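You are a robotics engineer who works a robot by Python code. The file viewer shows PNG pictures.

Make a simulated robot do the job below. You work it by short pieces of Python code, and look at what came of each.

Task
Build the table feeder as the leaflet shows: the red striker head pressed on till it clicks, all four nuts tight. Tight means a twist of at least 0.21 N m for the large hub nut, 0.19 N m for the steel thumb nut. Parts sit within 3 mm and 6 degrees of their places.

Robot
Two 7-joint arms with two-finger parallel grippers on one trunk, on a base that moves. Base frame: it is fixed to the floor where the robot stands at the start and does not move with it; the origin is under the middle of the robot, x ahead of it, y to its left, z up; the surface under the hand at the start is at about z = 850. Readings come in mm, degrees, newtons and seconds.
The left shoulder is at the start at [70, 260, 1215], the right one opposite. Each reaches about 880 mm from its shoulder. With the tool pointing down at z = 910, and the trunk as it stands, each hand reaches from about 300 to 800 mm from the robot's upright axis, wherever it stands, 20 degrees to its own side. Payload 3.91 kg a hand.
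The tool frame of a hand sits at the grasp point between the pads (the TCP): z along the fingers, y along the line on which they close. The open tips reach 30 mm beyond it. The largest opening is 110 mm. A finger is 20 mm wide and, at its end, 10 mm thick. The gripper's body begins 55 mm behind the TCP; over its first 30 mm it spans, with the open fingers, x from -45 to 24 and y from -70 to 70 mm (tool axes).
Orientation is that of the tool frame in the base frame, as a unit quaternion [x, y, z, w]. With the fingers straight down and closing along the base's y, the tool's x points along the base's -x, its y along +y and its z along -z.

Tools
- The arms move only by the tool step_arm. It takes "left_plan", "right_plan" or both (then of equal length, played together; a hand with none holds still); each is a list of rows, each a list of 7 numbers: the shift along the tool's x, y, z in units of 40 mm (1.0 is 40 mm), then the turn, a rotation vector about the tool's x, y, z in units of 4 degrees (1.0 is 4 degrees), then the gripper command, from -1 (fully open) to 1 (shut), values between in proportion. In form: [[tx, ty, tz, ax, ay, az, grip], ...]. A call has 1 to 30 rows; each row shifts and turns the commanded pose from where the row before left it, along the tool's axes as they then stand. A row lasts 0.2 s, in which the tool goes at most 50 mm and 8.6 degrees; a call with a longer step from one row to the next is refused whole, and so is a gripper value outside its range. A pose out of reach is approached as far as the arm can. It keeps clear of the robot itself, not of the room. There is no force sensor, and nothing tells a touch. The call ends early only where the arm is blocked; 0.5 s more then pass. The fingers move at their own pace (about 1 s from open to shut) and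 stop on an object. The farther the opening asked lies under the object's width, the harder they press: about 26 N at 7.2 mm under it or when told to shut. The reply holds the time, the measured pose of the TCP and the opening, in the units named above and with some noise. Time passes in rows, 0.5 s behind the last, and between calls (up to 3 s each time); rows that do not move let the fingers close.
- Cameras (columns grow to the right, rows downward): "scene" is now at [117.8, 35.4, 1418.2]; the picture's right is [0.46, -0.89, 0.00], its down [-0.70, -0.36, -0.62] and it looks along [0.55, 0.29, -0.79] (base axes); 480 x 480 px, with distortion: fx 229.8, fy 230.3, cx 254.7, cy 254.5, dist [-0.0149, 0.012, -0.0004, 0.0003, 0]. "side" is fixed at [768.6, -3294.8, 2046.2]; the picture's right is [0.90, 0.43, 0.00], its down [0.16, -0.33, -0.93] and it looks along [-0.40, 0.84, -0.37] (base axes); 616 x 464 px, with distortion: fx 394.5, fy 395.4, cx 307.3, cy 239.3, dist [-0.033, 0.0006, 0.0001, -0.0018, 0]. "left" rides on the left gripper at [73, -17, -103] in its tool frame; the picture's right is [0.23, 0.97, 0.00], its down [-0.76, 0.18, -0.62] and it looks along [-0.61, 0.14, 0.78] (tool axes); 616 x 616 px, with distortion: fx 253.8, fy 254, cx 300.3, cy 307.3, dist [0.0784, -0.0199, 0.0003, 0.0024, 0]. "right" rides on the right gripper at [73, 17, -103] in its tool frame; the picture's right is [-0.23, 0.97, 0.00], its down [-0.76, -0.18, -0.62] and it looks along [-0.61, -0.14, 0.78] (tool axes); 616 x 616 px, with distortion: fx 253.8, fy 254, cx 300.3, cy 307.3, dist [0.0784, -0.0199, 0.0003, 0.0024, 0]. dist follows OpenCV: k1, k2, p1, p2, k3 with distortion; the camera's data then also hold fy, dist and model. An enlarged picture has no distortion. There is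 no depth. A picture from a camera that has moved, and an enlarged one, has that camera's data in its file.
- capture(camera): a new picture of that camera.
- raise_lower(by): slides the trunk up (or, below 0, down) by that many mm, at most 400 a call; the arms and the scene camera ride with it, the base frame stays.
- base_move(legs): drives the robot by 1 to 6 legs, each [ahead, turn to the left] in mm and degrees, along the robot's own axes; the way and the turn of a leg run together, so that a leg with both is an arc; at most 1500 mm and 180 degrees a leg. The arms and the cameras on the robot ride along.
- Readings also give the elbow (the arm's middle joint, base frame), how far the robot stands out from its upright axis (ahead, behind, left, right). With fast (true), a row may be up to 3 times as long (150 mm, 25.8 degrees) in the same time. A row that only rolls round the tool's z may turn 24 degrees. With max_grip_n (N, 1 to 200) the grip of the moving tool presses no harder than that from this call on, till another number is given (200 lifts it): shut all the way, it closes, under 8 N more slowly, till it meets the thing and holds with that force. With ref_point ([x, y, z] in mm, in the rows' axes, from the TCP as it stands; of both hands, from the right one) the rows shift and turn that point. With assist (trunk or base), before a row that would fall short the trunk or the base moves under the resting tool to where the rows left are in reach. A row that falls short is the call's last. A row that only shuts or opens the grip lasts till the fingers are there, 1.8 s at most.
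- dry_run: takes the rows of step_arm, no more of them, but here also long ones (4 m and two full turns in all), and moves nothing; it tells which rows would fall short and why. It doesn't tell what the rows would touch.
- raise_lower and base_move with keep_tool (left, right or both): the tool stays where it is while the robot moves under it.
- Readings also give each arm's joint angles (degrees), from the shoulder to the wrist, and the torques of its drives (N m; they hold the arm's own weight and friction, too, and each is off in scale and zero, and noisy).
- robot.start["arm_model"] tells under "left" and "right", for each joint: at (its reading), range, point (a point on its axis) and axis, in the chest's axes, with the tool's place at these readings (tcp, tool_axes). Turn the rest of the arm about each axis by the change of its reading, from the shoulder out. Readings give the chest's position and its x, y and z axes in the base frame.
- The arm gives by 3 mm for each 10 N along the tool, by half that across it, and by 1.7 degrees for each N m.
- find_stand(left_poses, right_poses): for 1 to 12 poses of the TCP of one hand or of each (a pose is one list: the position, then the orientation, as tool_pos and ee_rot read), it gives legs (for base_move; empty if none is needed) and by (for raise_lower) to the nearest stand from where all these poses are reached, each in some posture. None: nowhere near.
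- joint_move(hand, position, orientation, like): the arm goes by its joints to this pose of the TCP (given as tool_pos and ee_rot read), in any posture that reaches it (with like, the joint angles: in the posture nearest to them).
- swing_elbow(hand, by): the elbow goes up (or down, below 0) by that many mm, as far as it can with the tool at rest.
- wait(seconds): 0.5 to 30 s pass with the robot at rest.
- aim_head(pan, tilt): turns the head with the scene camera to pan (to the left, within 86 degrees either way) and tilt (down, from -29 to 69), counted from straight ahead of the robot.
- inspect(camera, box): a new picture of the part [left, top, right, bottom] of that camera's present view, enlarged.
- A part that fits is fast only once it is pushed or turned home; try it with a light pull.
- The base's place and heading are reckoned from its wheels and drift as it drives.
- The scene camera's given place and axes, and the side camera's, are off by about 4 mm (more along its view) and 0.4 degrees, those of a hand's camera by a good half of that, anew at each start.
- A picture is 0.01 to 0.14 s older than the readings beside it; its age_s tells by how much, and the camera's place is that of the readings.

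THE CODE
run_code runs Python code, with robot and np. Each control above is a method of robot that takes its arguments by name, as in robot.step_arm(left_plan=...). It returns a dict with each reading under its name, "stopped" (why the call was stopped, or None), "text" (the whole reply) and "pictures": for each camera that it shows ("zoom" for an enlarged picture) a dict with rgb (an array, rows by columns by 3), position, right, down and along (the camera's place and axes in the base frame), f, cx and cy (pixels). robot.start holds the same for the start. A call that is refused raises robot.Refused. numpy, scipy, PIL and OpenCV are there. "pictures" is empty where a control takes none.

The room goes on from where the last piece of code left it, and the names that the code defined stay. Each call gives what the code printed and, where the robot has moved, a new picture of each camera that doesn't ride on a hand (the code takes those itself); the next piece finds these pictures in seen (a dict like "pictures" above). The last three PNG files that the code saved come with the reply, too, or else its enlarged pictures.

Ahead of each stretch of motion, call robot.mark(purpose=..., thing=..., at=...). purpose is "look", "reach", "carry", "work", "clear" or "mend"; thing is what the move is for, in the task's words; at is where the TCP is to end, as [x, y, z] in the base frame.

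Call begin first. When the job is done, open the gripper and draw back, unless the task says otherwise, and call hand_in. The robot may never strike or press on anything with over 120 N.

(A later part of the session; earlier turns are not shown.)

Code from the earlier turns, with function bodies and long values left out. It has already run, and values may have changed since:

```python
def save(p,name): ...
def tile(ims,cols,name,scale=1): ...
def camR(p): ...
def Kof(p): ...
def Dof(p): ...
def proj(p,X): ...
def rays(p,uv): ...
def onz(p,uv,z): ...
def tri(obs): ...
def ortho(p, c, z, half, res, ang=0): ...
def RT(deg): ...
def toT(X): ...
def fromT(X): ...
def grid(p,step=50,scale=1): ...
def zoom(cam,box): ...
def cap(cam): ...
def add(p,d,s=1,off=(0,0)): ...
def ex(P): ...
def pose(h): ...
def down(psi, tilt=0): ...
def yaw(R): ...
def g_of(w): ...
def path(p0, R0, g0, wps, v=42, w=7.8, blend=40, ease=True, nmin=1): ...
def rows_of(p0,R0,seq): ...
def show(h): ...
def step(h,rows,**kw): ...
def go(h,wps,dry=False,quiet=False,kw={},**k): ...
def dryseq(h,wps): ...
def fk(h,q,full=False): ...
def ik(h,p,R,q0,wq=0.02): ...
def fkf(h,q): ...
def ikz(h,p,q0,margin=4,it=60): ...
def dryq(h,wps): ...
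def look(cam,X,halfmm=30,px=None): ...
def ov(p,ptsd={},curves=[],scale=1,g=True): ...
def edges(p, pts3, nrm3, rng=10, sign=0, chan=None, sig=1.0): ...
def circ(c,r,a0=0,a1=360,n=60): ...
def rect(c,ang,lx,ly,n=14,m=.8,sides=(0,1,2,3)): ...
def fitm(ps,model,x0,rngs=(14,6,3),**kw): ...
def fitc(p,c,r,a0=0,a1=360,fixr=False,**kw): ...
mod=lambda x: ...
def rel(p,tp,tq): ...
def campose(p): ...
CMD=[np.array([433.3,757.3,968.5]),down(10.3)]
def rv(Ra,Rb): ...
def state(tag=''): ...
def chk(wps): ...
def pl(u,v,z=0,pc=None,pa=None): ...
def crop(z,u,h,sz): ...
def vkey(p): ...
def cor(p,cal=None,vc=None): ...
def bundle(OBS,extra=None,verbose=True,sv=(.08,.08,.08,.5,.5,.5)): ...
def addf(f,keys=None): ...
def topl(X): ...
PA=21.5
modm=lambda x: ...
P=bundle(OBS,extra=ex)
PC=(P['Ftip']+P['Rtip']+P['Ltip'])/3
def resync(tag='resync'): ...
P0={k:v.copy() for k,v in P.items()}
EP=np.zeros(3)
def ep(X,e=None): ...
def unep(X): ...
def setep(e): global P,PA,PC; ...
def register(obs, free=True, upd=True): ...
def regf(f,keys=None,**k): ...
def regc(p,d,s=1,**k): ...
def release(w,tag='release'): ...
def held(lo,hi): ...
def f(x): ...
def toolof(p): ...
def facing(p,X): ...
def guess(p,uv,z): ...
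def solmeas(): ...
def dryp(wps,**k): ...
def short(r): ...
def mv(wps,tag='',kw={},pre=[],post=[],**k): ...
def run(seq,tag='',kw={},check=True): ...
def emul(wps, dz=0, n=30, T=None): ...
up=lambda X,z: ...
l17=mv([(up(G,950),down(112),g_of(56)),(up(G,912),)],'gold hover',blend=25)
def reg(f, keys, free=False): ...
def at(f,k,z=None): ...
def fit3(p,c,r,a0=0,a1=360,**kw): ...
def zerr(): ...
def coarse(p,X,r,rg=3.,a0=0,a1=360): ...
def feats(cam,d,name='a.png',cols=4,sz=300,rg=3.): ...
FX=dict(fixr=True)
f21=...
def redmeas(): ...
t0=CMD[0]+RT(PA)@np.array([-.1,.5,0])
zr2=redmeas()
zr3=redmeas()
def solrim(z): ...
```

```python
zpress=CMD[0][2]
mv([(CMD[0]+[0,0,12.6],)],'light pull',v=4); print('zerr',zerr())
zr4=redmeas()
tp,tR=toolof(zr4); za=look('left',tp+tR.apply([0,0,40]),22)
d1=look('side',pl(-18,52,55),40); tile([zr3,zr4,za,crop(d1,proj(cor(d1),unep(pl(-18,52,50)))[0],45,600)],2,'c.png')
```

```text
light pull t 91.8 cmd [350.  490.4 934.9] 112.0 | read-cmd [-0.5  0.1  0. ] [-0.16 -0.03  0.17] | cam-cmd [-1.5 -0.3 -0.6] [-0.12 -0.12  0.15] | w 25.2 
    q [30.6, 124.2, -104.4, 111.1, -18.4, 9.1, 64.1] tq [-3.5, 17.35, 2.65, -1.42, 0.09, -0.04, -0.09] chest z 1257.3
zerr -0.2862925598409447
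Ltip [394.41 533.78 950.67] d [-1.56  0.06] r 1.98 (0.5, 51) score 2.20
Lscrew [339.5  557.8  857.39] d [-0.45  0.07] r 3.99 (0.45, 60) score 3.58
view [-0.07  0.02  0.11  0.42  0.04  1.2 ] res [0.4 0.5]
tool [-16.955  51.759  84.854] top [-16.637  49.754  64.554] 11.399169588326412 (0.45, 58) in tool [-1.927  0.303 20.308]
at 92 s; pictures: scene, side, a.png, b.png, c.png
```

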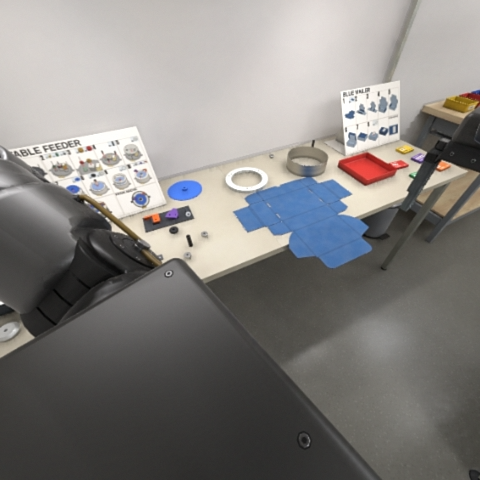

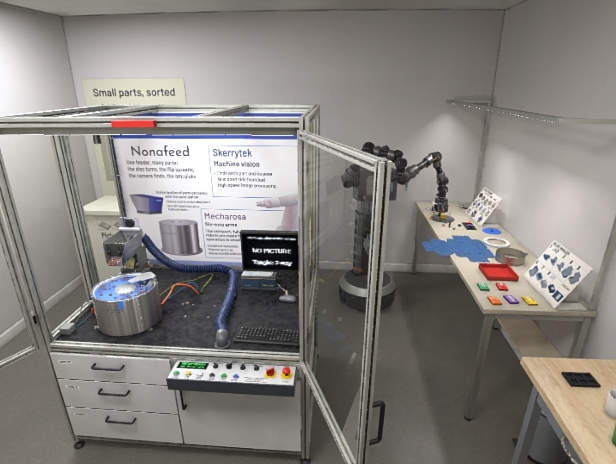

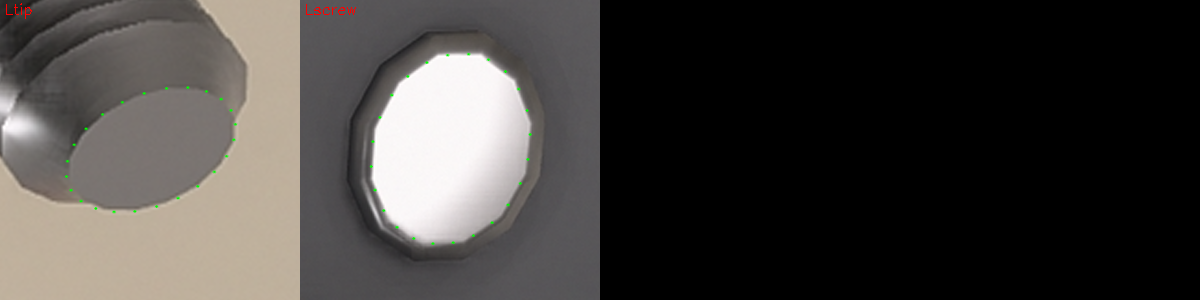

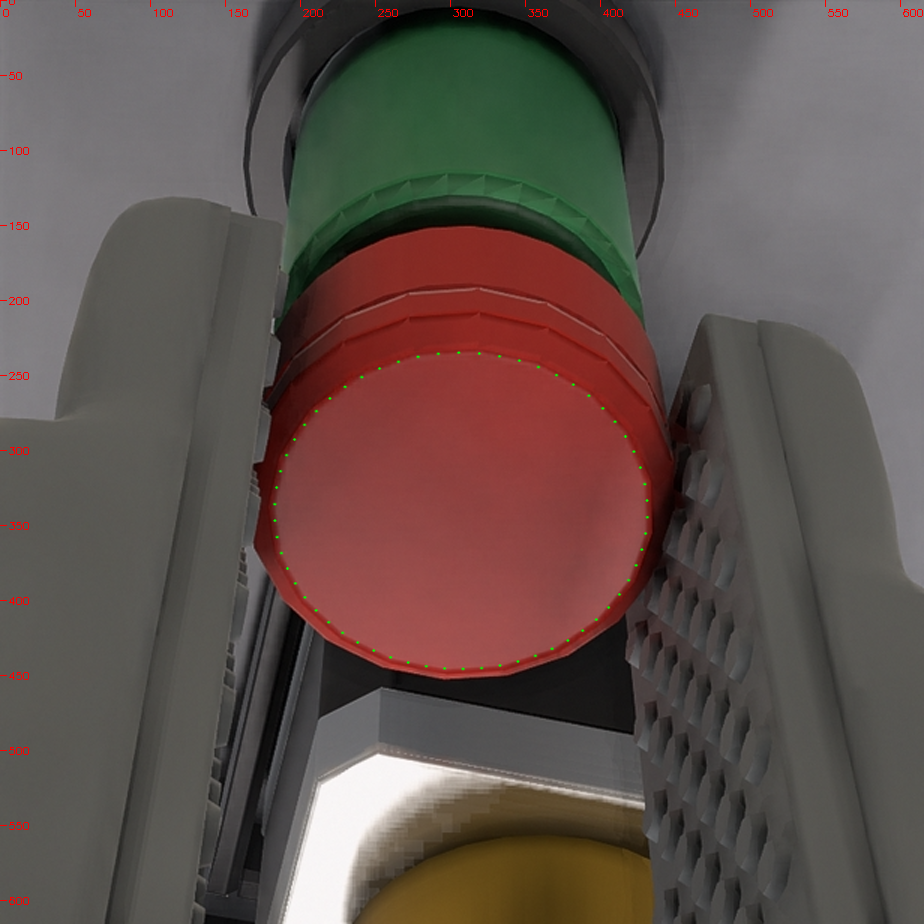

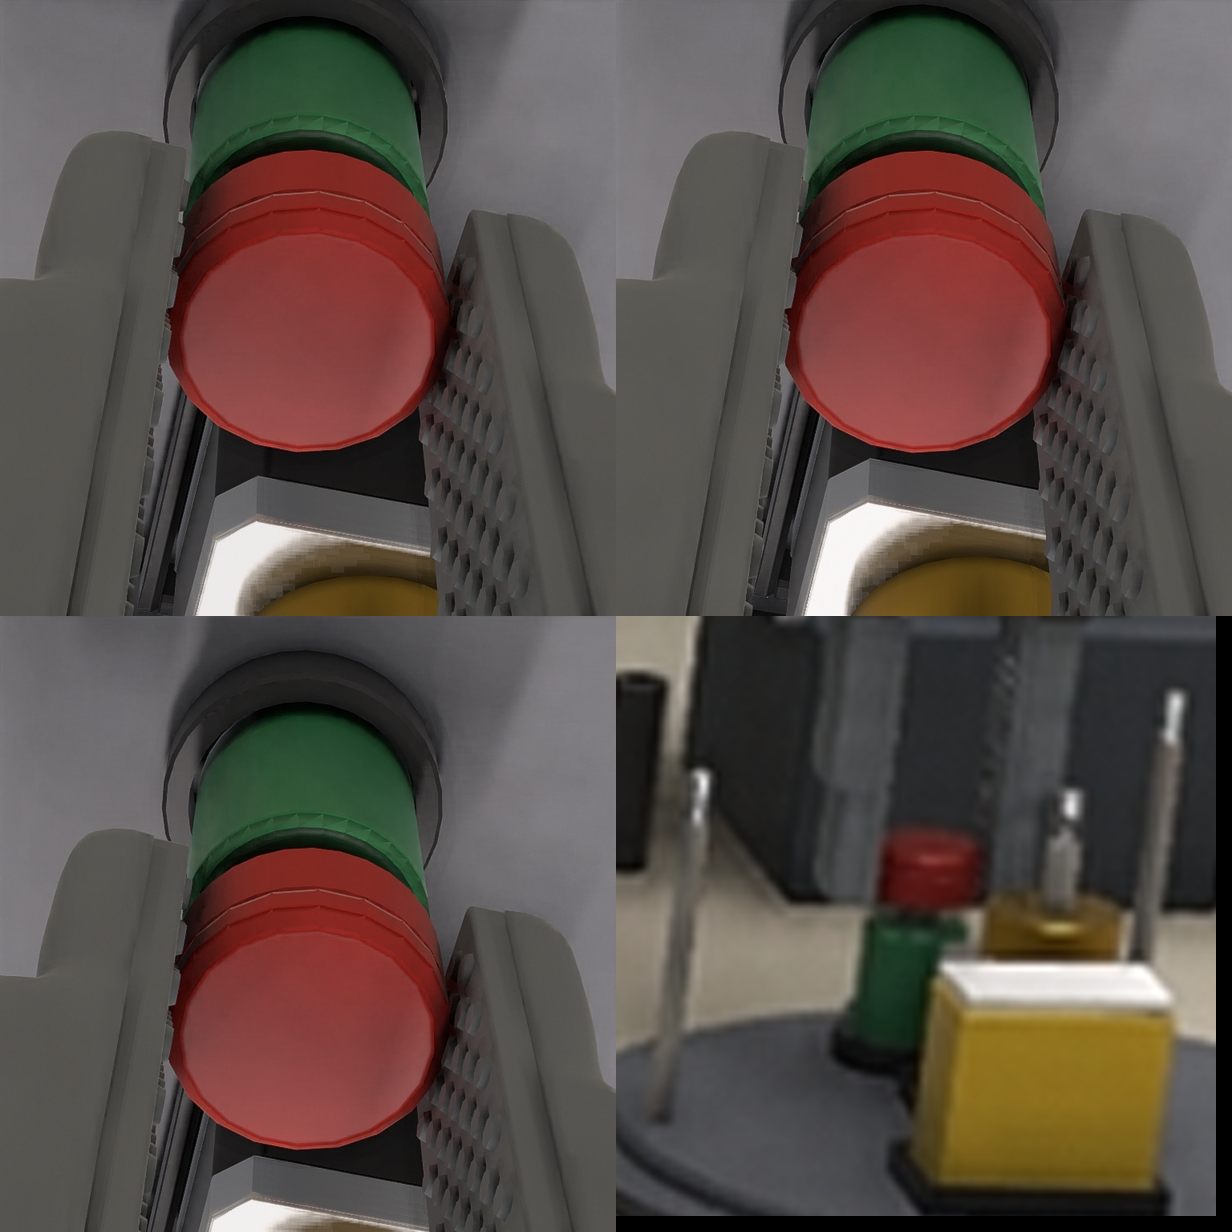

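```python
robot.mark(purpose='work',thing='red striker head',at=[349,490,931])
mv([(CMD[0]+RT(PA)@np.array([-.8,0,0])-[0,0,4.6],)],'set back',v=3); print('zerr',zerr())
robot.mark(purpose='clear',thing='red striker head',at=[349,490,1000])
release(38)
f=feats('left',dict(Ltip=(P['Ltip'],1.98,FX),Lscrew=(P['Lscrew'],4.0)),name=None); reg(f,['Ltip','Lscrew'])
zh=look('left',pl(-18,52,55),26); c0,_=coarse(zh,pl(-18,52,64.8),11.07,2.5); x,e=fit3(zh,c0,11.07,rngs=(4,3)); print('red top',topl(x),e)
print('sp1',toT(unep(P['sp1'])),'label',toT(P0['labFR']),toT(P0['labFL']))
print('in l17: sp1',guess(l17,[462.5,178],899.3),'label corner',guess(l17,[483,231],924.6),guess(l17,[560,98],924.6),P['sp1'],P['labFR'])
save(ov(zh,{},[circ(x,11.07)[0]],1.5),'b.png')
```

```text
set back t 92.8 cmd [349.3 490.1 930.3] 112.0 | read-cmd [-1.6 -0.   2.2] [-0.13 -0.19  0.17] | cam-cmd [-1.8  0.2  2.9] [-0.24 -0.25  0.18] | w 25.2 
    q [30.9, 123.9, -105.0, 111.2, -18.1, 8.5, 64.1] tq [-4.08, 15.26, 2.23, -1.36, -0.11, 0.11, -0.19] chest z 1257.4
zerr 2.574226724388609
release t 93.7 cmd [349.3 490.1 930.3] 112.0 | read-cmd [-0.8  1.6  1.4] [-0.13 -0.19  0.02] | cam-cmd [-1.2  0.6  1.3] [-0.18 -0.24  0.03] | w 38.3 
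    q [30.9, 123.7, -105.1, 111.1, -18.0, 8.6, 64.0] tq [-3.93, 17.65, 2.28, -1.52, -0.08, 0.0, -0.09] chest z 1257.3
Ltip [396.08 534.41 950.67] d [0.11 0.69] r 1.98 (0.02, 52) score 2.30
Lscrew [339.62 558.66 857.39] d [-0.33  0.93] r 4.03 (0.37, 60) score 3.47
view [-0.04  0.    0.03  0.47 -0.84 -0.45] res [0.1 0.2]
red top [-17.932  51.688  64.942] (0.46, 59)
sp1 [483.735 522.942 899.275] label [485.496 511.568 924.334] [485.696 587.169 924.912]
in l17: sp1 [251.923 667.834 899.3  ] label corner [257.735 658.396 924.6  ] [240.166 688.358 924.6  ] [252.633 666.176 899.275] [258.557 656.308 924.334]
at 94 s; pictures: scene, side, b.png
```

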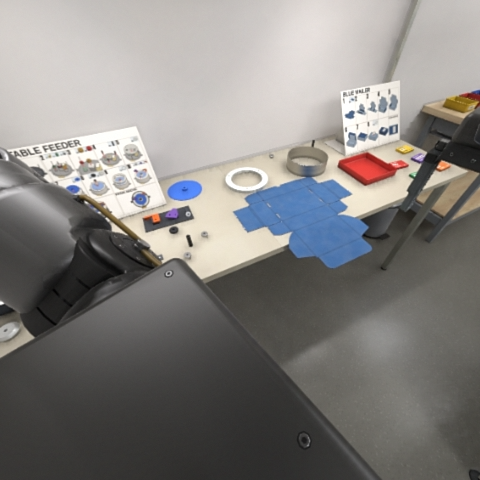

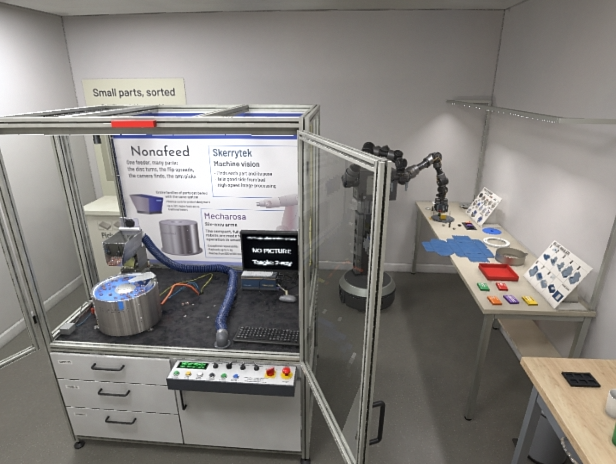

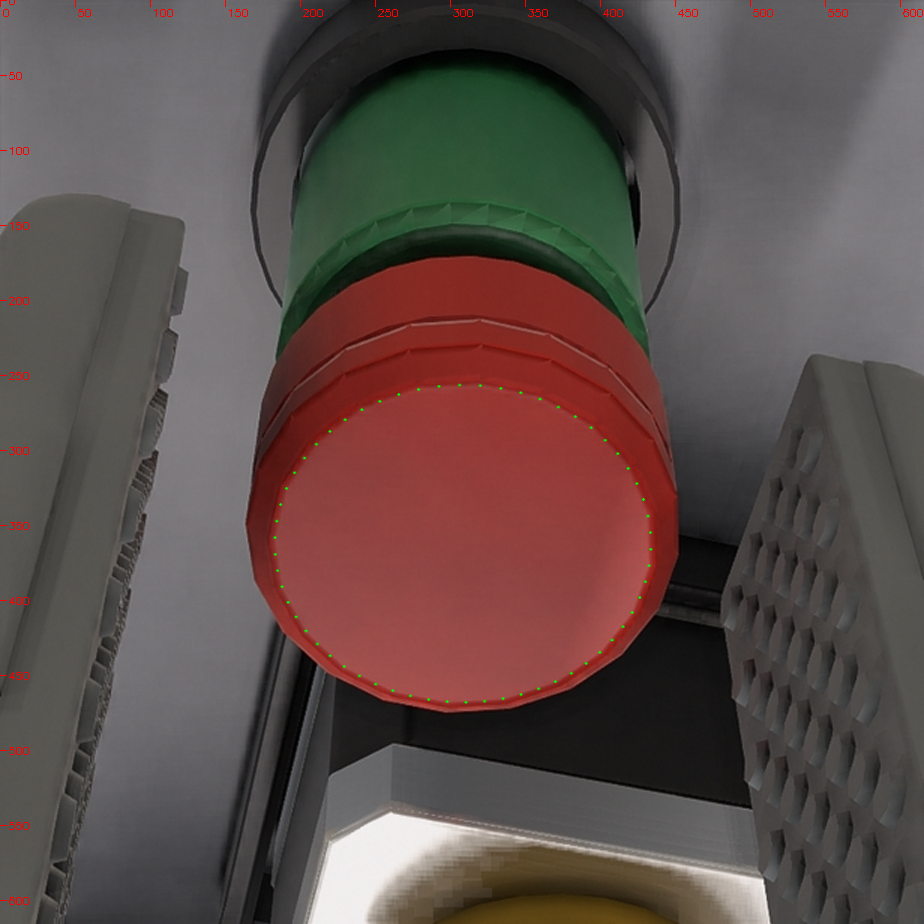

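```python
X1=np.array([252.2,667.2,885.6])
for ps,tl in [(37,30),(45,30),(55,30)]:
    Rg=down(ps,tl); zt=Rg.apply([0,0,1]); tc=X1-17*zt
    Rp=down(PA-25,tl); zp=Rp.apply([0,0,1]); Lp=up(P['Ltip'],885.6+13.2)-17*zp
    lab=[P['labFR']+[-.5,1.5,0]+(P['labFL']-P['labFR'])*k for k in (0,.15,.3,.5)]
    print(ps,[np.round(Rg.inv().apply(l-tc),0).tolist() for l in lab])
    print(emul([(up(CMD[0],1000),),(X1-100*zt,Rg),(tc,),(tc+RT(PA)@np.array([-28,-5,5]),),(tc+RT(PA)@np.array([-28,-40,100]),),(Lp+[0,0,110],Rp),(Lp,)]))
```

```text
37 [[19.0, 11.0, -17.0], [21.0, 0.0, -16.0], [24.0, -11.0, -14.0], [27.0, -25.0, -12.0]]
ok
45 [[17.0, 11.0, -18.0], [21.0, 0.0, -16.0], [25.0, -10.0, -14.0], [30.0, -24.0, -11.0]]
ok
55 [[16.0, 10.0, -19.0], [21.0, 1.0, -16.0], [26.0, -9.0, -13.0], [34.0, -22.0, -9.0]]
ok
at 94 s; pictures: scene, side
```

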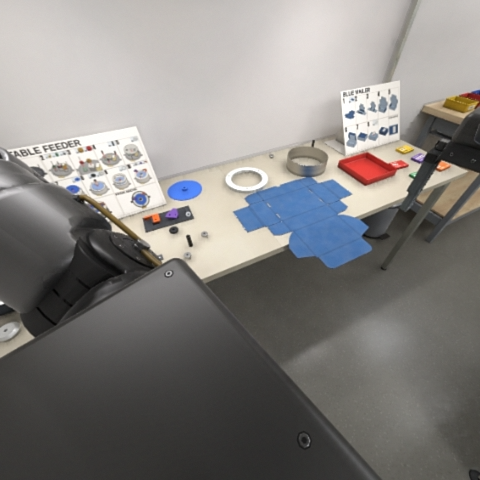

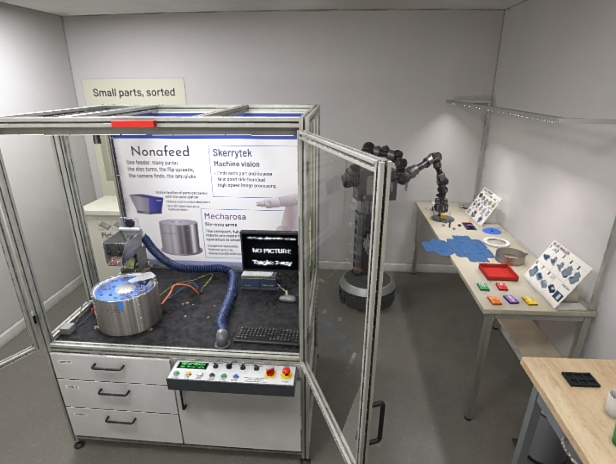

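```python
TL=33; Rg=down(37,TL); zt=Rg.apply([0,0,1]); tc=X1-17*zt
robot.mark(purpose='reach',thing='black spacer',at=[float(x) for x in tc])
l23=mv([(up(CMD[0],1000),),(X1-115*zt,Rg,g_of(36)),(X1-66*zt,)],'spacer1 pre',blend=25)
z23=look('left',[252.2,667.2,890],25)
tile([grid(l23),ov(z23,dict(sp=np.array([252.2,667.2,899.3]),lab=P['labFR']))],2,'b.png')
```

```text
Traceback (most recent call last):
  File "code74", line 3, in <module>
    l23=mv([(up(CMD[0],1000),),(X1-115*zt,Rg,g_of(36)),(X1-66*zt,)],'spacer1 pre',blend=25)
  File "code56", line 6, in mv
    return run(seq,tag,kw,check=bool(wps))
  File "code56", line 12, in run
    if 'every row' not in t: raise RuntimeError('dry run: '+t)
                             ^^^^^^^^^^^^^^^^^^^^^^^^^^^^^^^^^
RuntimeError: dry run: left hand would fall short: row 13 (row 13: joint 2, 3 at its end (1 is at the shoulder); short by 5.0 mm and 2.0 degrees; another posture of the arm reaches the last pose; with assist the robot looks for a place from which the rows are in reach)
at 94 s; pictures: scene, side
```

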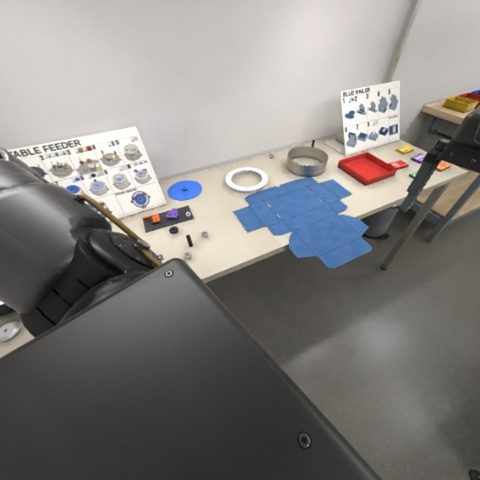

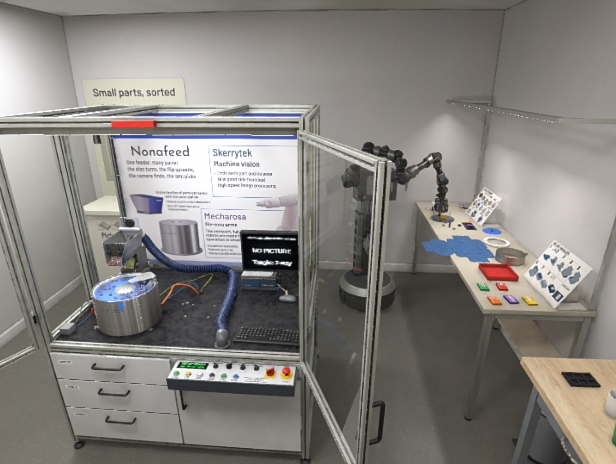

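```python
TL=33; Rg=down(45,TL); zt=Rg.apply([0,0,1]); tc=X1-17*zt
print([np.round(Rg.inv().apply(l-tc),0).tolist() for l in lab])
robot.mark(purpose='reach',thing='black spacer',at=[float(x) for x in tc])
l23=mv([(up(CMD[0],1000),),(X1-100*zt+[5,-15,8],Rg,g_of(34)),(X1-64*zt,)],'spacer1 pre',blend=25)
z23=look('left',[252.2,667.2,890],25)
tile([grid(l23),ov(z23,dict(sp=np.array([252.2,667.2,899.3]),lab=P['labFR']))],2,'b.png')
```

```text
[[19.0, 11.0, -17.0], [23.0, 0.0, -15.0], [27.0, -10.0, -12.0], [32.0, -24.0, -9.0]]
spacer1 pre t 96.9 cmd [227.6 642.6 939.3] 45.0 | read-cmd [-0.5  0.6  0.9] [ 0.02 -0.18 -0.14] | cam-cmd [-1.1  0.5  1.4] [-0.14 -0.32 -0.07] | w 33.9 
    q [54.4, 141.8, -146.9, 117.6, 11.7, -27.0, -38.2] tq [-14.45, 9.16, 1.74, -0.59, 0.56, -0.34, -0.04] chest z 1256.1
at 97 s; pictures: scene, side, b.png
```

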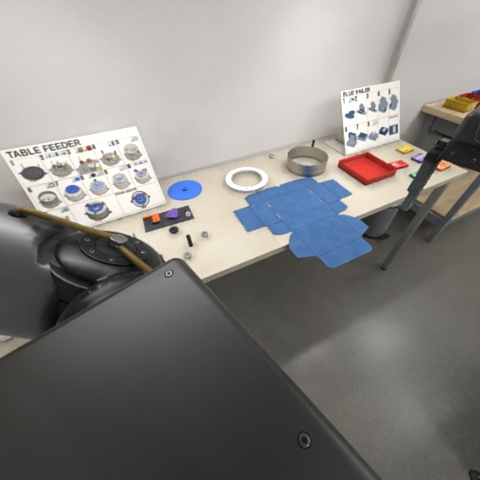

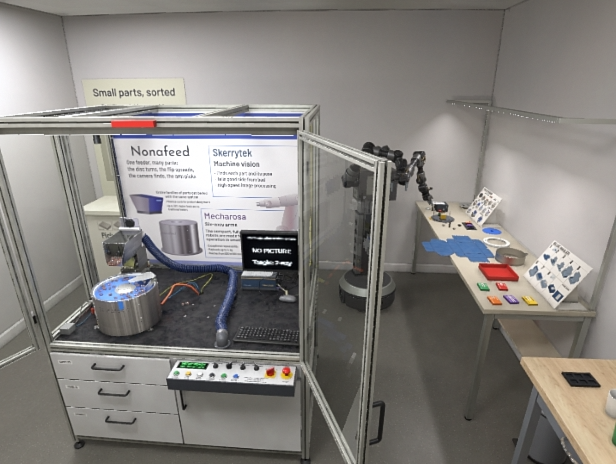

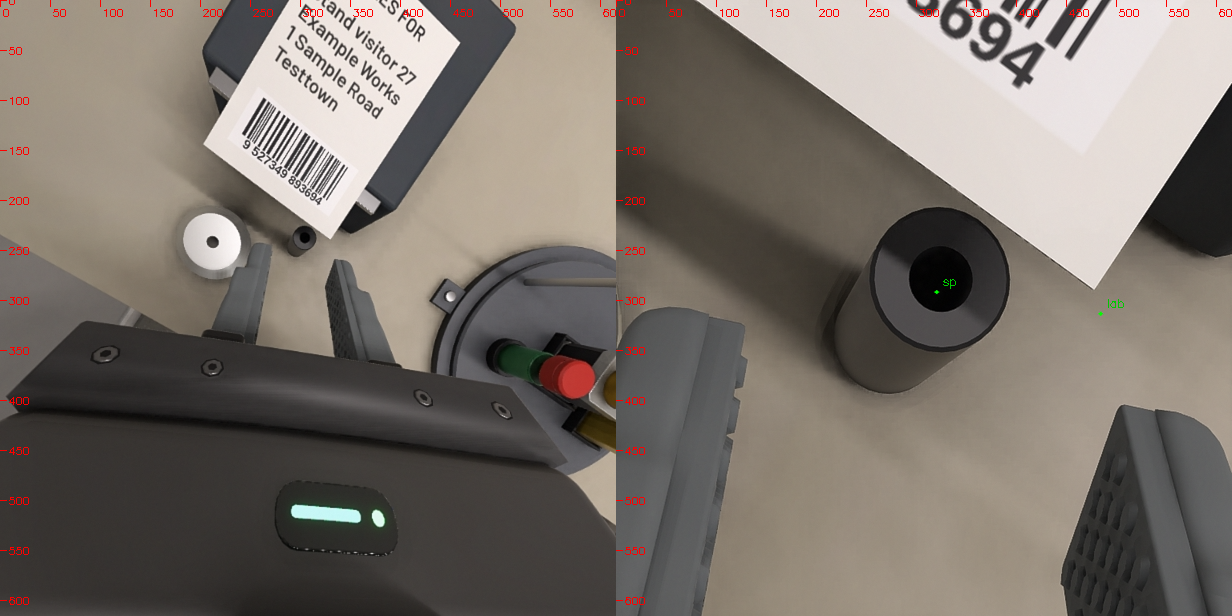

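```python
f23=feats('left',dict(sp1=(guess(z23,[325,279],899.3),3.36),cone=(P['cone'],4.36)),name=None)
c=f23['sp1'][2]; ro=fitc(z23,c,7,rngs=(6,3)); print('outer',ro)
cf=fitc(z23,up(c,850.6),7.5,facing(z23,c)-70,facing(z23,c)+70,rngs=(8,3)); print('foot',cf)
tp,tR=toolof(l23); want=up(c,885.6)-17*zt; print('move',want-tp)
tgt=CMD[0]+want-tp+[0,0,.8]
l24=mv([(tgt,None,g_of(30))],'grip spacer1',v=18,post=[1]); held(12,16)
z24=look('left',c,20); save(grid(z24,50,1.5),'b.png')
```

```text
sp1 [253.33 668.06 899.3 ] d [-0.03  0.06] r 3.38 (0.04, 60) score 2.73
cone [201.67 704.43 862.45] d [0.25 1.05] r 4.40 (0.02, 60) score 3.88
outer (array([253.523, 668.093, 899.3  ]), np.float64(7.207035847066182), (0.46, 54))
foot (array([253.231, 667.798, 850.6  ]), np.float64(7.396478144448145), (0.49, 59))
move [ 20.373  18.421 -40.789]
grip spacer1 t 98.8 cmd [247.9 661.  899.3] 45.0 | read-cmd [-1.3 -1.  -1.2] [-0.1  -0.07 -0.3 ] | cam-cmd [-2.5  0.3  1. ] [-0.05 -0.08 -0.24] | w 14.3 
    q [64.2, 141.4, -146.6, 109.7, 4.6, -25.6, -39.1] tq [-14.41, 6.04, 2.84, -1.27, 0.58, -0.36, -0.07] chest z 1253.9
at 99 s; pictures: scene, side, b.png
```

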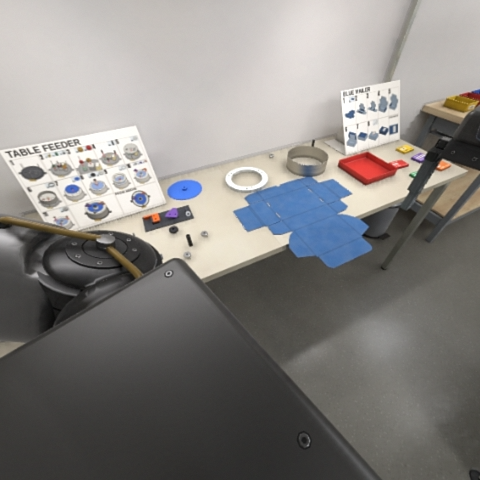

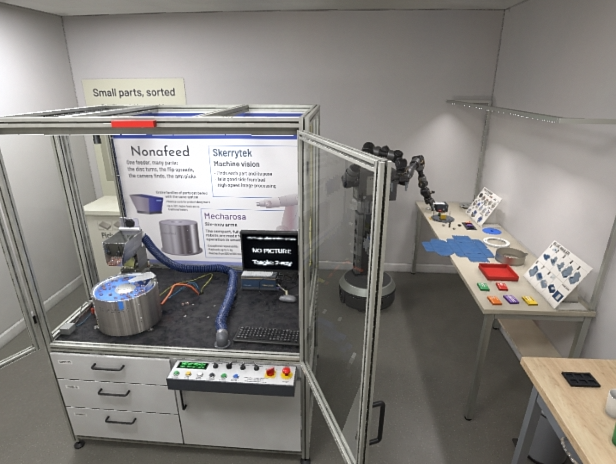

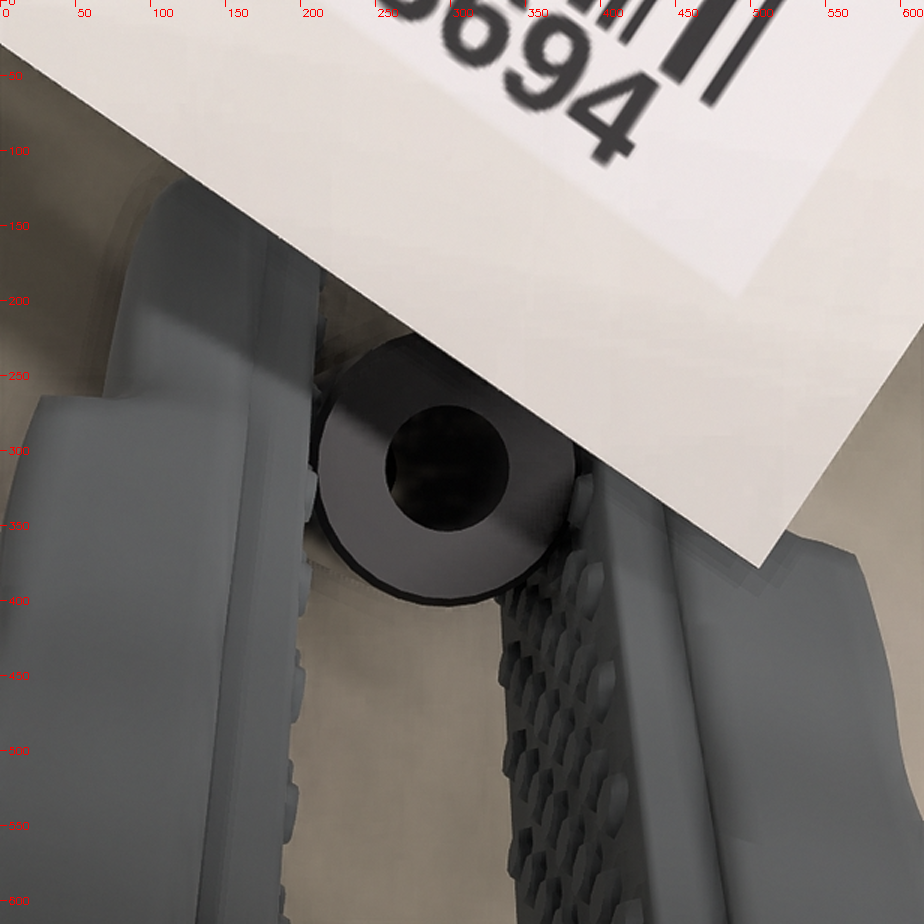

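```python
def grabbed(p,c,r,name=None):
    c0,_=coarse(p,c,r,3); ch,rh,e=fitc(p,c0,r,rngs=(5,3)); tp,tR=toolof(p)
    print('bore',ch,round(rh,3),e,'in tool',tR.inv().apply(ch-tp)); return tR.inv().apply(ch-tp),tR.inv().apply([0,0,1.]),rh
top_t,ax_t,_=grabbed(z24,c,3.37)
Rp=down(PA-25,TL); SPL=48.7
tgtop=up(P['Ltip'],P['Ltip'][2]+SPL+7); tcp_=tgtop-Rp.apply(top_t); print(tcp_)
robot.mark(purpose='carry',thing='black spacer',at=[float(x) for x in tcp_-[0,0,94]])
back=RT(PA)@np.array([-20,-8,0])
l25=mv([(CMD[0]+back+[0,0,12],),(CMD[0]+back*[1,1,1]+[8,-25,70],),(tcp_+[-25,15,22],Rp),(tcp_+[0,0,18],),(tcp_,)],'spacer1 over stud',blend=14,v=36)
save(grid(l25,50,1.5),'b.png')
f25=feats('left',dict(Ftip=(P['Ftip'],1.98,FX),Rtip=(P['Rtip'],1.98,FX),Ltip=(P['Ltip'],1.98,FX),shaft=(P['shaft'],2.98),Lscrew=(P['Lscrew'],4.0)))
```

```text
bore [252.365 668.177 899.3  ] 3.372 (0.01, 60) in tool [ 7.657 -0.039  6.152]
[ 386.211  534.174 1007.357]
spacer1 over stud t 101.7 cmd [ 386.2  534.2 1007.4] -2.9 | read-cmd [-0.4  0.4  2.2] [-0.29 -0.35 -0.15] | cam-cmd [-1.1 -0.3  2.4] [-0.33 -0.33 -0.1 ] | w 14.2 
    q [33.3, 134.9, -123.4, 115.3, 22.1, -4.1, -62.2] tq [-8.17, 15.49, 2.35, -1.69, 1.02, -0.26, -0.08] chest z 1255.8
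Ftip [304.64 415.56 950.67] d [ 0.21 -0.65] r 1.98 (0.63, 43) score 0.16
Rtip [452.7  394.74 950.67] d [ 0.74 -0.94] r 1.98 (0.23, 60) score 3.66
Ltip [395.49 530.81 950.67] d [-0.48 -2.91] r 1.98 (0.47, 45) score 0.78
shaft [384.85 448.75 947.97] d [0.15 0.28] r 3.00 (0.21, 56) score 3.41
Lscrew [337.65 560.81 857.39] d [-2.29  3.08] r 3.98 (0.71, 44) score 0.25
at 102 s; pictures: scene, side, b.png, a.png
```

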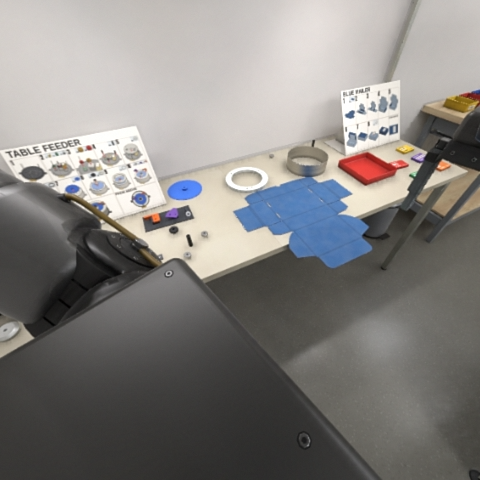

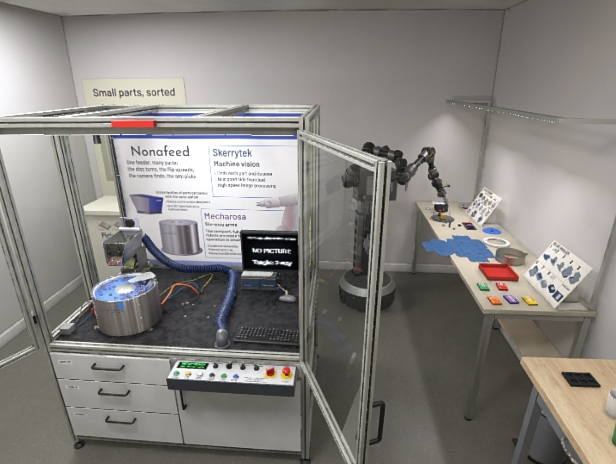

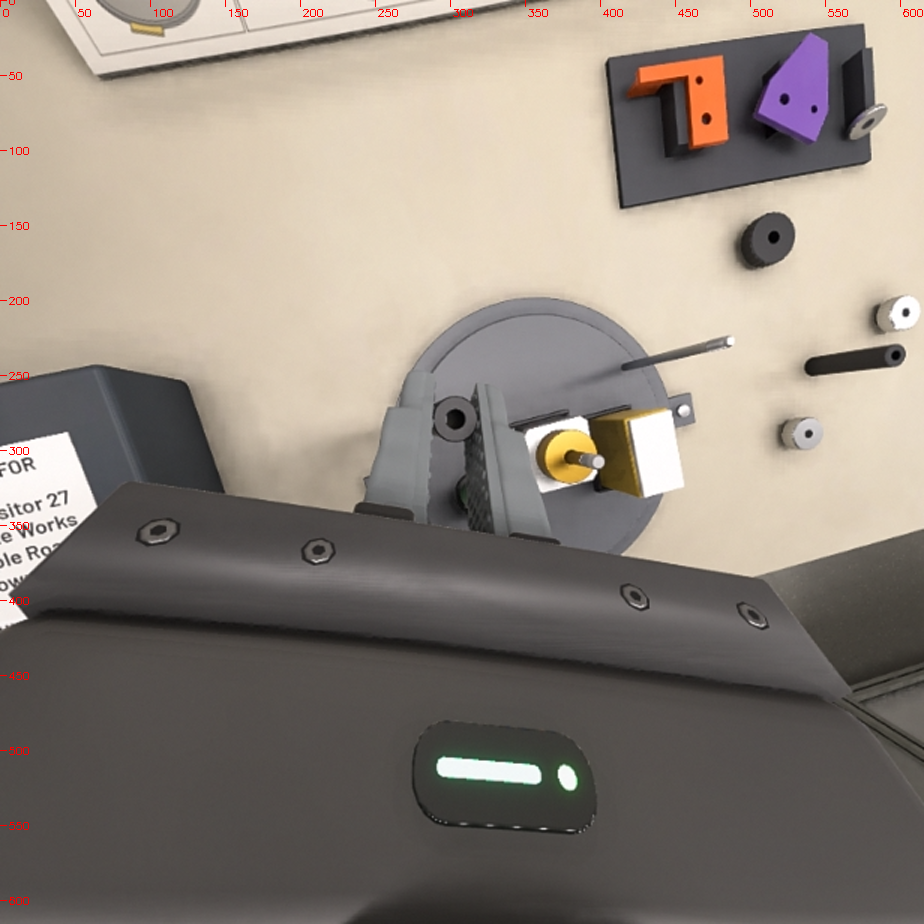

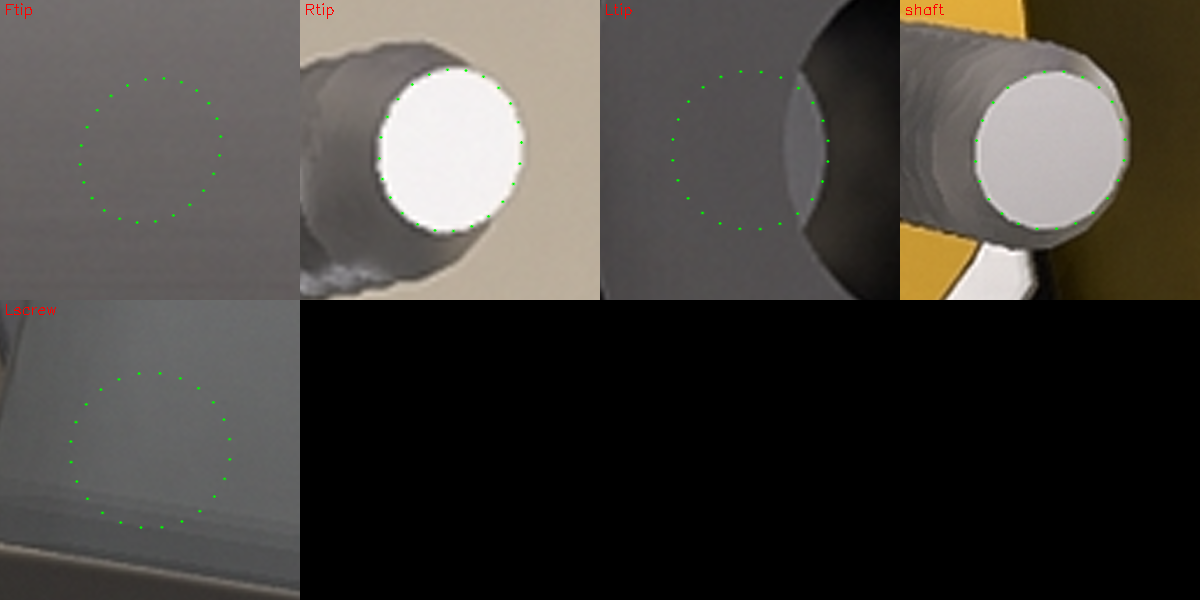

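```python
f25.update(feats('left',dict(Rscrew=(P['Rscrew'],4.0),nut1=(P['nut1'],3.36),hub=(P['hub'],4.33),oH=(P['oH'],3.4),sp2=(P['sp2'],3.36),nut2=(P['nut2'],3.36),pH=(P['pH'],3.4),ph=(P['ph'],2.4))))
reg(f25,['Rtip','Rscrew','nut1','hub','oH','sp2','nut2'])
X,e=tri([(cor(f25['shaft'][0]),f25['shaft'][1]),(cor(f21['shaft'][0]),f21['shaft'][1])]); print('shaft',topl(X),e)
tp,tR=toolof(l25); zb=look('left',tp+tR.apply(top_t),10)
ch,rh,e=fitc(zb,coarse(zb,tp+tR.apply(top_t),3.37,1)[0],3.37,rngs=(5,3)); ax=tR.apply(ax_t); bot=ch-SPL*ax
print('top',topl(ch),rh,'pred',topl(tp+tR.apply(top_t)),'axis',np.degrees(ax[:2]),'bottom',topl(bot),'stud',topl(P['Ltip']))
im=ov(zb,{},[circ(ch,3.37)[0],circ(bot,3.37)[0],circ(P['Ltip'],2,n=16)[0]],1.5); save(np.clip(im.astype(float)*2,0,255).astype(np.uint8),'b.png')
Ztray=[look('left',P['oH'],45),look('left',P['pH'],45),look('left',P['wash'],25)]
```

```text
Rscrew [428.63 338.7  857.39] d [ 0.32 -0.7 ] r 4.31 (0.19, 59) score 2.68
nut1 [423.93 241.43 863.26] d [ 0.17 -1.68] r 3.37 (0.02, 60) score 3.76
hub [555.57 305.11 863.38] d [ 1.05 -1.24] r 4.36 (0.01, 60) score 3.12
oH [611.49 378.41 871.17] d [ 1.53 -1.21] r 3.46 (0.04, 60) score 3.55
sp2 [477.53 235.36 899.27] d [ 0.52 -2.01] r 3.36 (0.02, 60) score 3.24
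nut2 [522.26 187.43 863.27] d [ 0.72 -2.08] r 3.36 (0.02, 60) score 4.26
pH [633.13 327.87 871.54] d [ 1.35 -0.9 ] r 3.45 (0.02, 60) score 3.62
ph [630.79 306.38 872.65] d [1.27 0.42] r 2.44 (0.03, 60) score 3.44
view [ 0.05  0.02  0.1  -0.45 -0.46 -1.31] res [0.2 1.  0.7 0.7 0.9 0.4 0.2]
shaft [ 0.526  0.138 96.833] [0.007104891434927566, 0.00710489143497893]
top [ 41.252  74.345 156.806] 3.3692906649032253 pred [ 41.252  74.321 156.806] axis [-0.289  0.181] bottom [ 41.422  74.11  108.107] stud [ 43.    74.48 100.  ]
at 102 s; pictures: a.png, b.png
```

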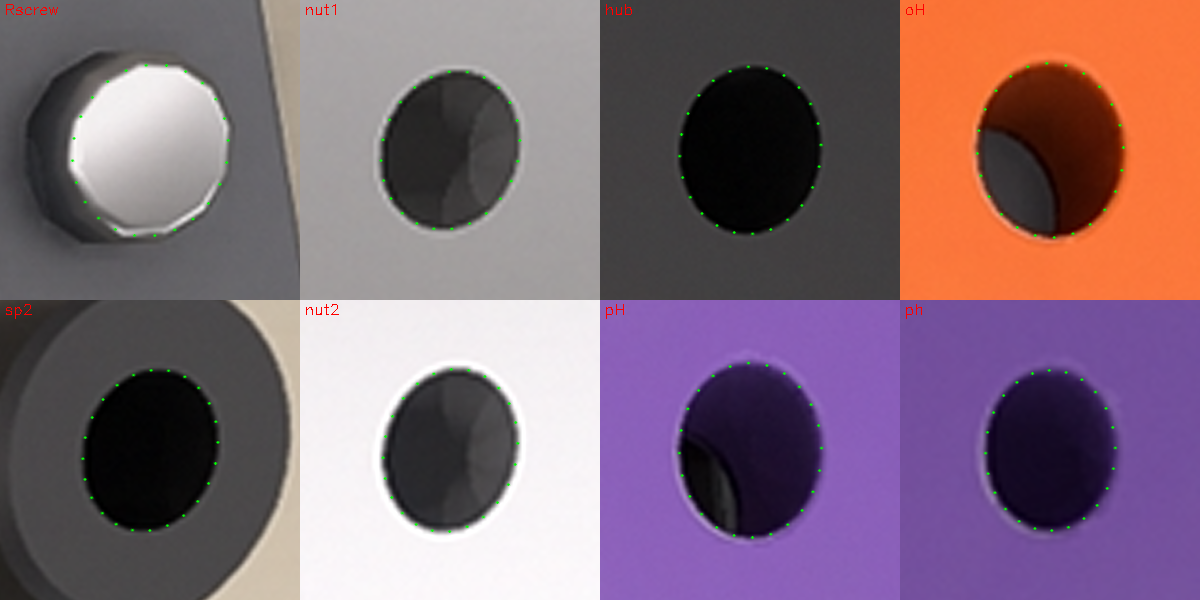

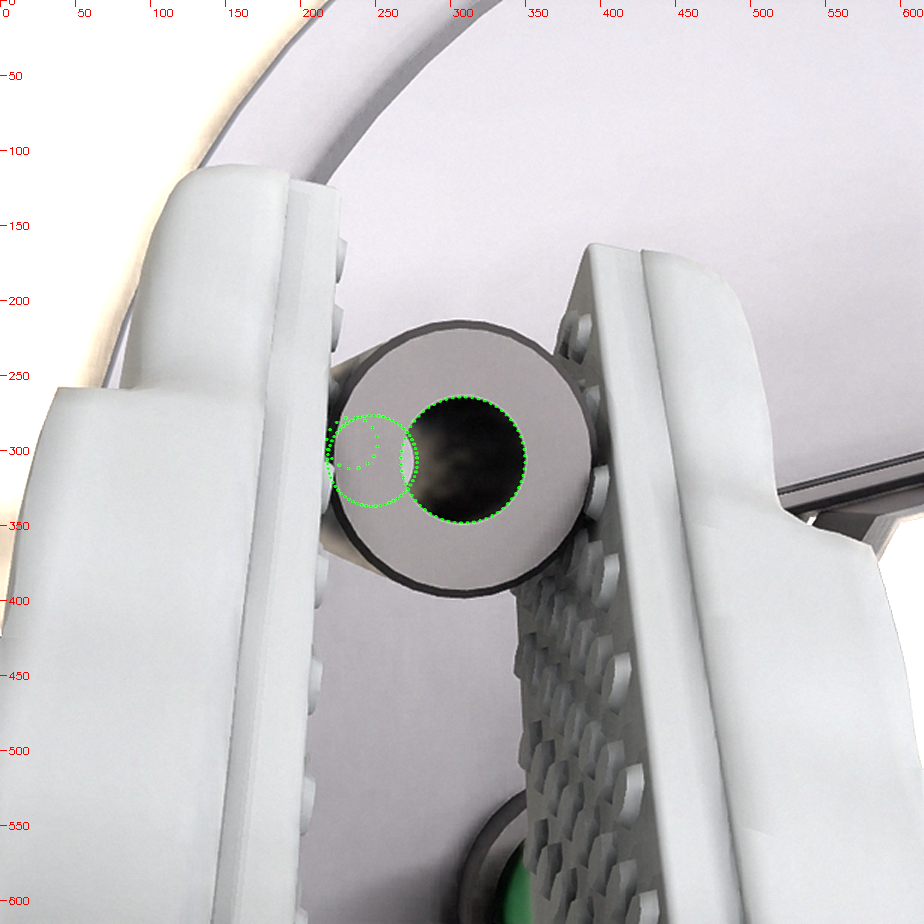

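```python
P0['shaft']=unep(X); setep(EP.copy())
RAD=dict(Ftip=(1.98,FX),Rtip=(1.98,FX),Ltip=(1.98,FX),shaft=(2.98,FX),Lscrew=(4.0,{}),Rscrew=(4.2,{}),nut1=(3.36,{}),nut2=(3.36,{}),hub=(4.35,{}),oH=(3.43,{}),sp2=(3.36,{}),pH=(3.43,{}),cone=(4.38,{}))
import io,contextlib
def fix(keys,name='a.png',rg=3.,quiet=True):
    b=io.StringIO()
    with contextlib.redirect_stdout(b): f=feats('left',{k:(P[k],)+RAD[k] for k in keys},name=name,rg=rg)
    sc_={l.split()[0]:float(l.split()[-1]) for l in b.getvalue().splitlines() if 'score' in l}
    good=[k for k in keys if sc_.get(k,0)>1.5]
    if not quiet or len(good)<len(keys): print(b.getvalue())
    reg(f,good); return f,toolof(f[good[0]][0])
def spoff(keys,stud):
    f,(tp,tR)=fix(keys); bot=tp+tR.apply(top_t-SPL*ax_t); d=P[stud]-bot; print('to stud',np.round(d@RT(PA),2)); return d
d=P['Ltip']-bot
mv([(CMD[0]+d*[1,1,0]+[0,0,d[2]+2.2],)],'at stud',v=4)
d=spoff(['Rtip','shaft','nut1','hub','sp2'],'Ltip')
def thread(d,total,tag,eng=5.):
    assert np.linalg.norm(d[:2])<1.3
    z0=zerr(); t0=CMD[0]+d*[.7,.7,1]
    mv([(t0-[0,0,eng],)],tag+' started',v=3.5); print('zerr',z0,zerr()); assert zerr()<3.6,'jam'
    return mv([(t0-[0,0,total],)],tag+' down',v=20)
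l26=thread(d,86.5,'spacer1'); print('zerr',zerr())
save(grid(look('left',up(P['Ltip'],905),35),50,1.5),'b.png')
```

```text
at stud t 102.7 cmd [ 387.5  535.1 1001.4] -2.9 | read-cmd [-0.3  2.   1.5] [-0.29 -0.35 -0.15] | cam-cmd [-1.4  0.1  2.9] [-0.25 -0.33  0.01] | w 14.2 
    q [34.0, 134.1, -124.1, 114.6, 22.2, -4.3, -62.3] tq [-7.63, 14.59, 1.91, -2.54, 0.87, -0.12, -0.02] chest z 1255.7
view [ 0.01 -0.   -0.05 -0.67 -0.77 -1.4 ] res [0.2 0.1 0.4 0.5 0.3]
to stud [ 0.39 -0.27 -2.71]
spacer1 started t 103.8 cmd [387.9 535.  993.7] -2.9 | read-cmd [ 0.2 -0.3  0.4] [-0.33 -0.49 -0.04] | cam-cmd [-0.4 -0.3  1.2] [-0.32 -0.34 -0.09] | w 14.2 
    q [35.2, 133.1, -125.2, 114.1, 22.6, -4.9, -62.7] tq [-8.9, 15.04, 1.23, -1.94, 0.6, -0.42, -0.12] chest z 1255.7
zerr 2.1999441689278 0.7664231612827734
spacer1 down t 105.3 cmd [387.9 535.  912.2] -2.9 | read-cmd [-0.3 -0.   2. ] [-0.07  0.01 -0.08] | cam-cmd [-1.8  0.1  3.1] [-0.05  0.09 -0.14] | w 14.2 
    q [46.2, 123.2, -136.9, 108.2, 25.8, -10.5, -65.2] tq [-8.14, 14.12, 0.78, -2.36, 0.58, -0.68, -0.12] chest z 1254.6
zerr 2.5466939491366247
at 105 s; pictures: scene, side, a.png, b.png
```

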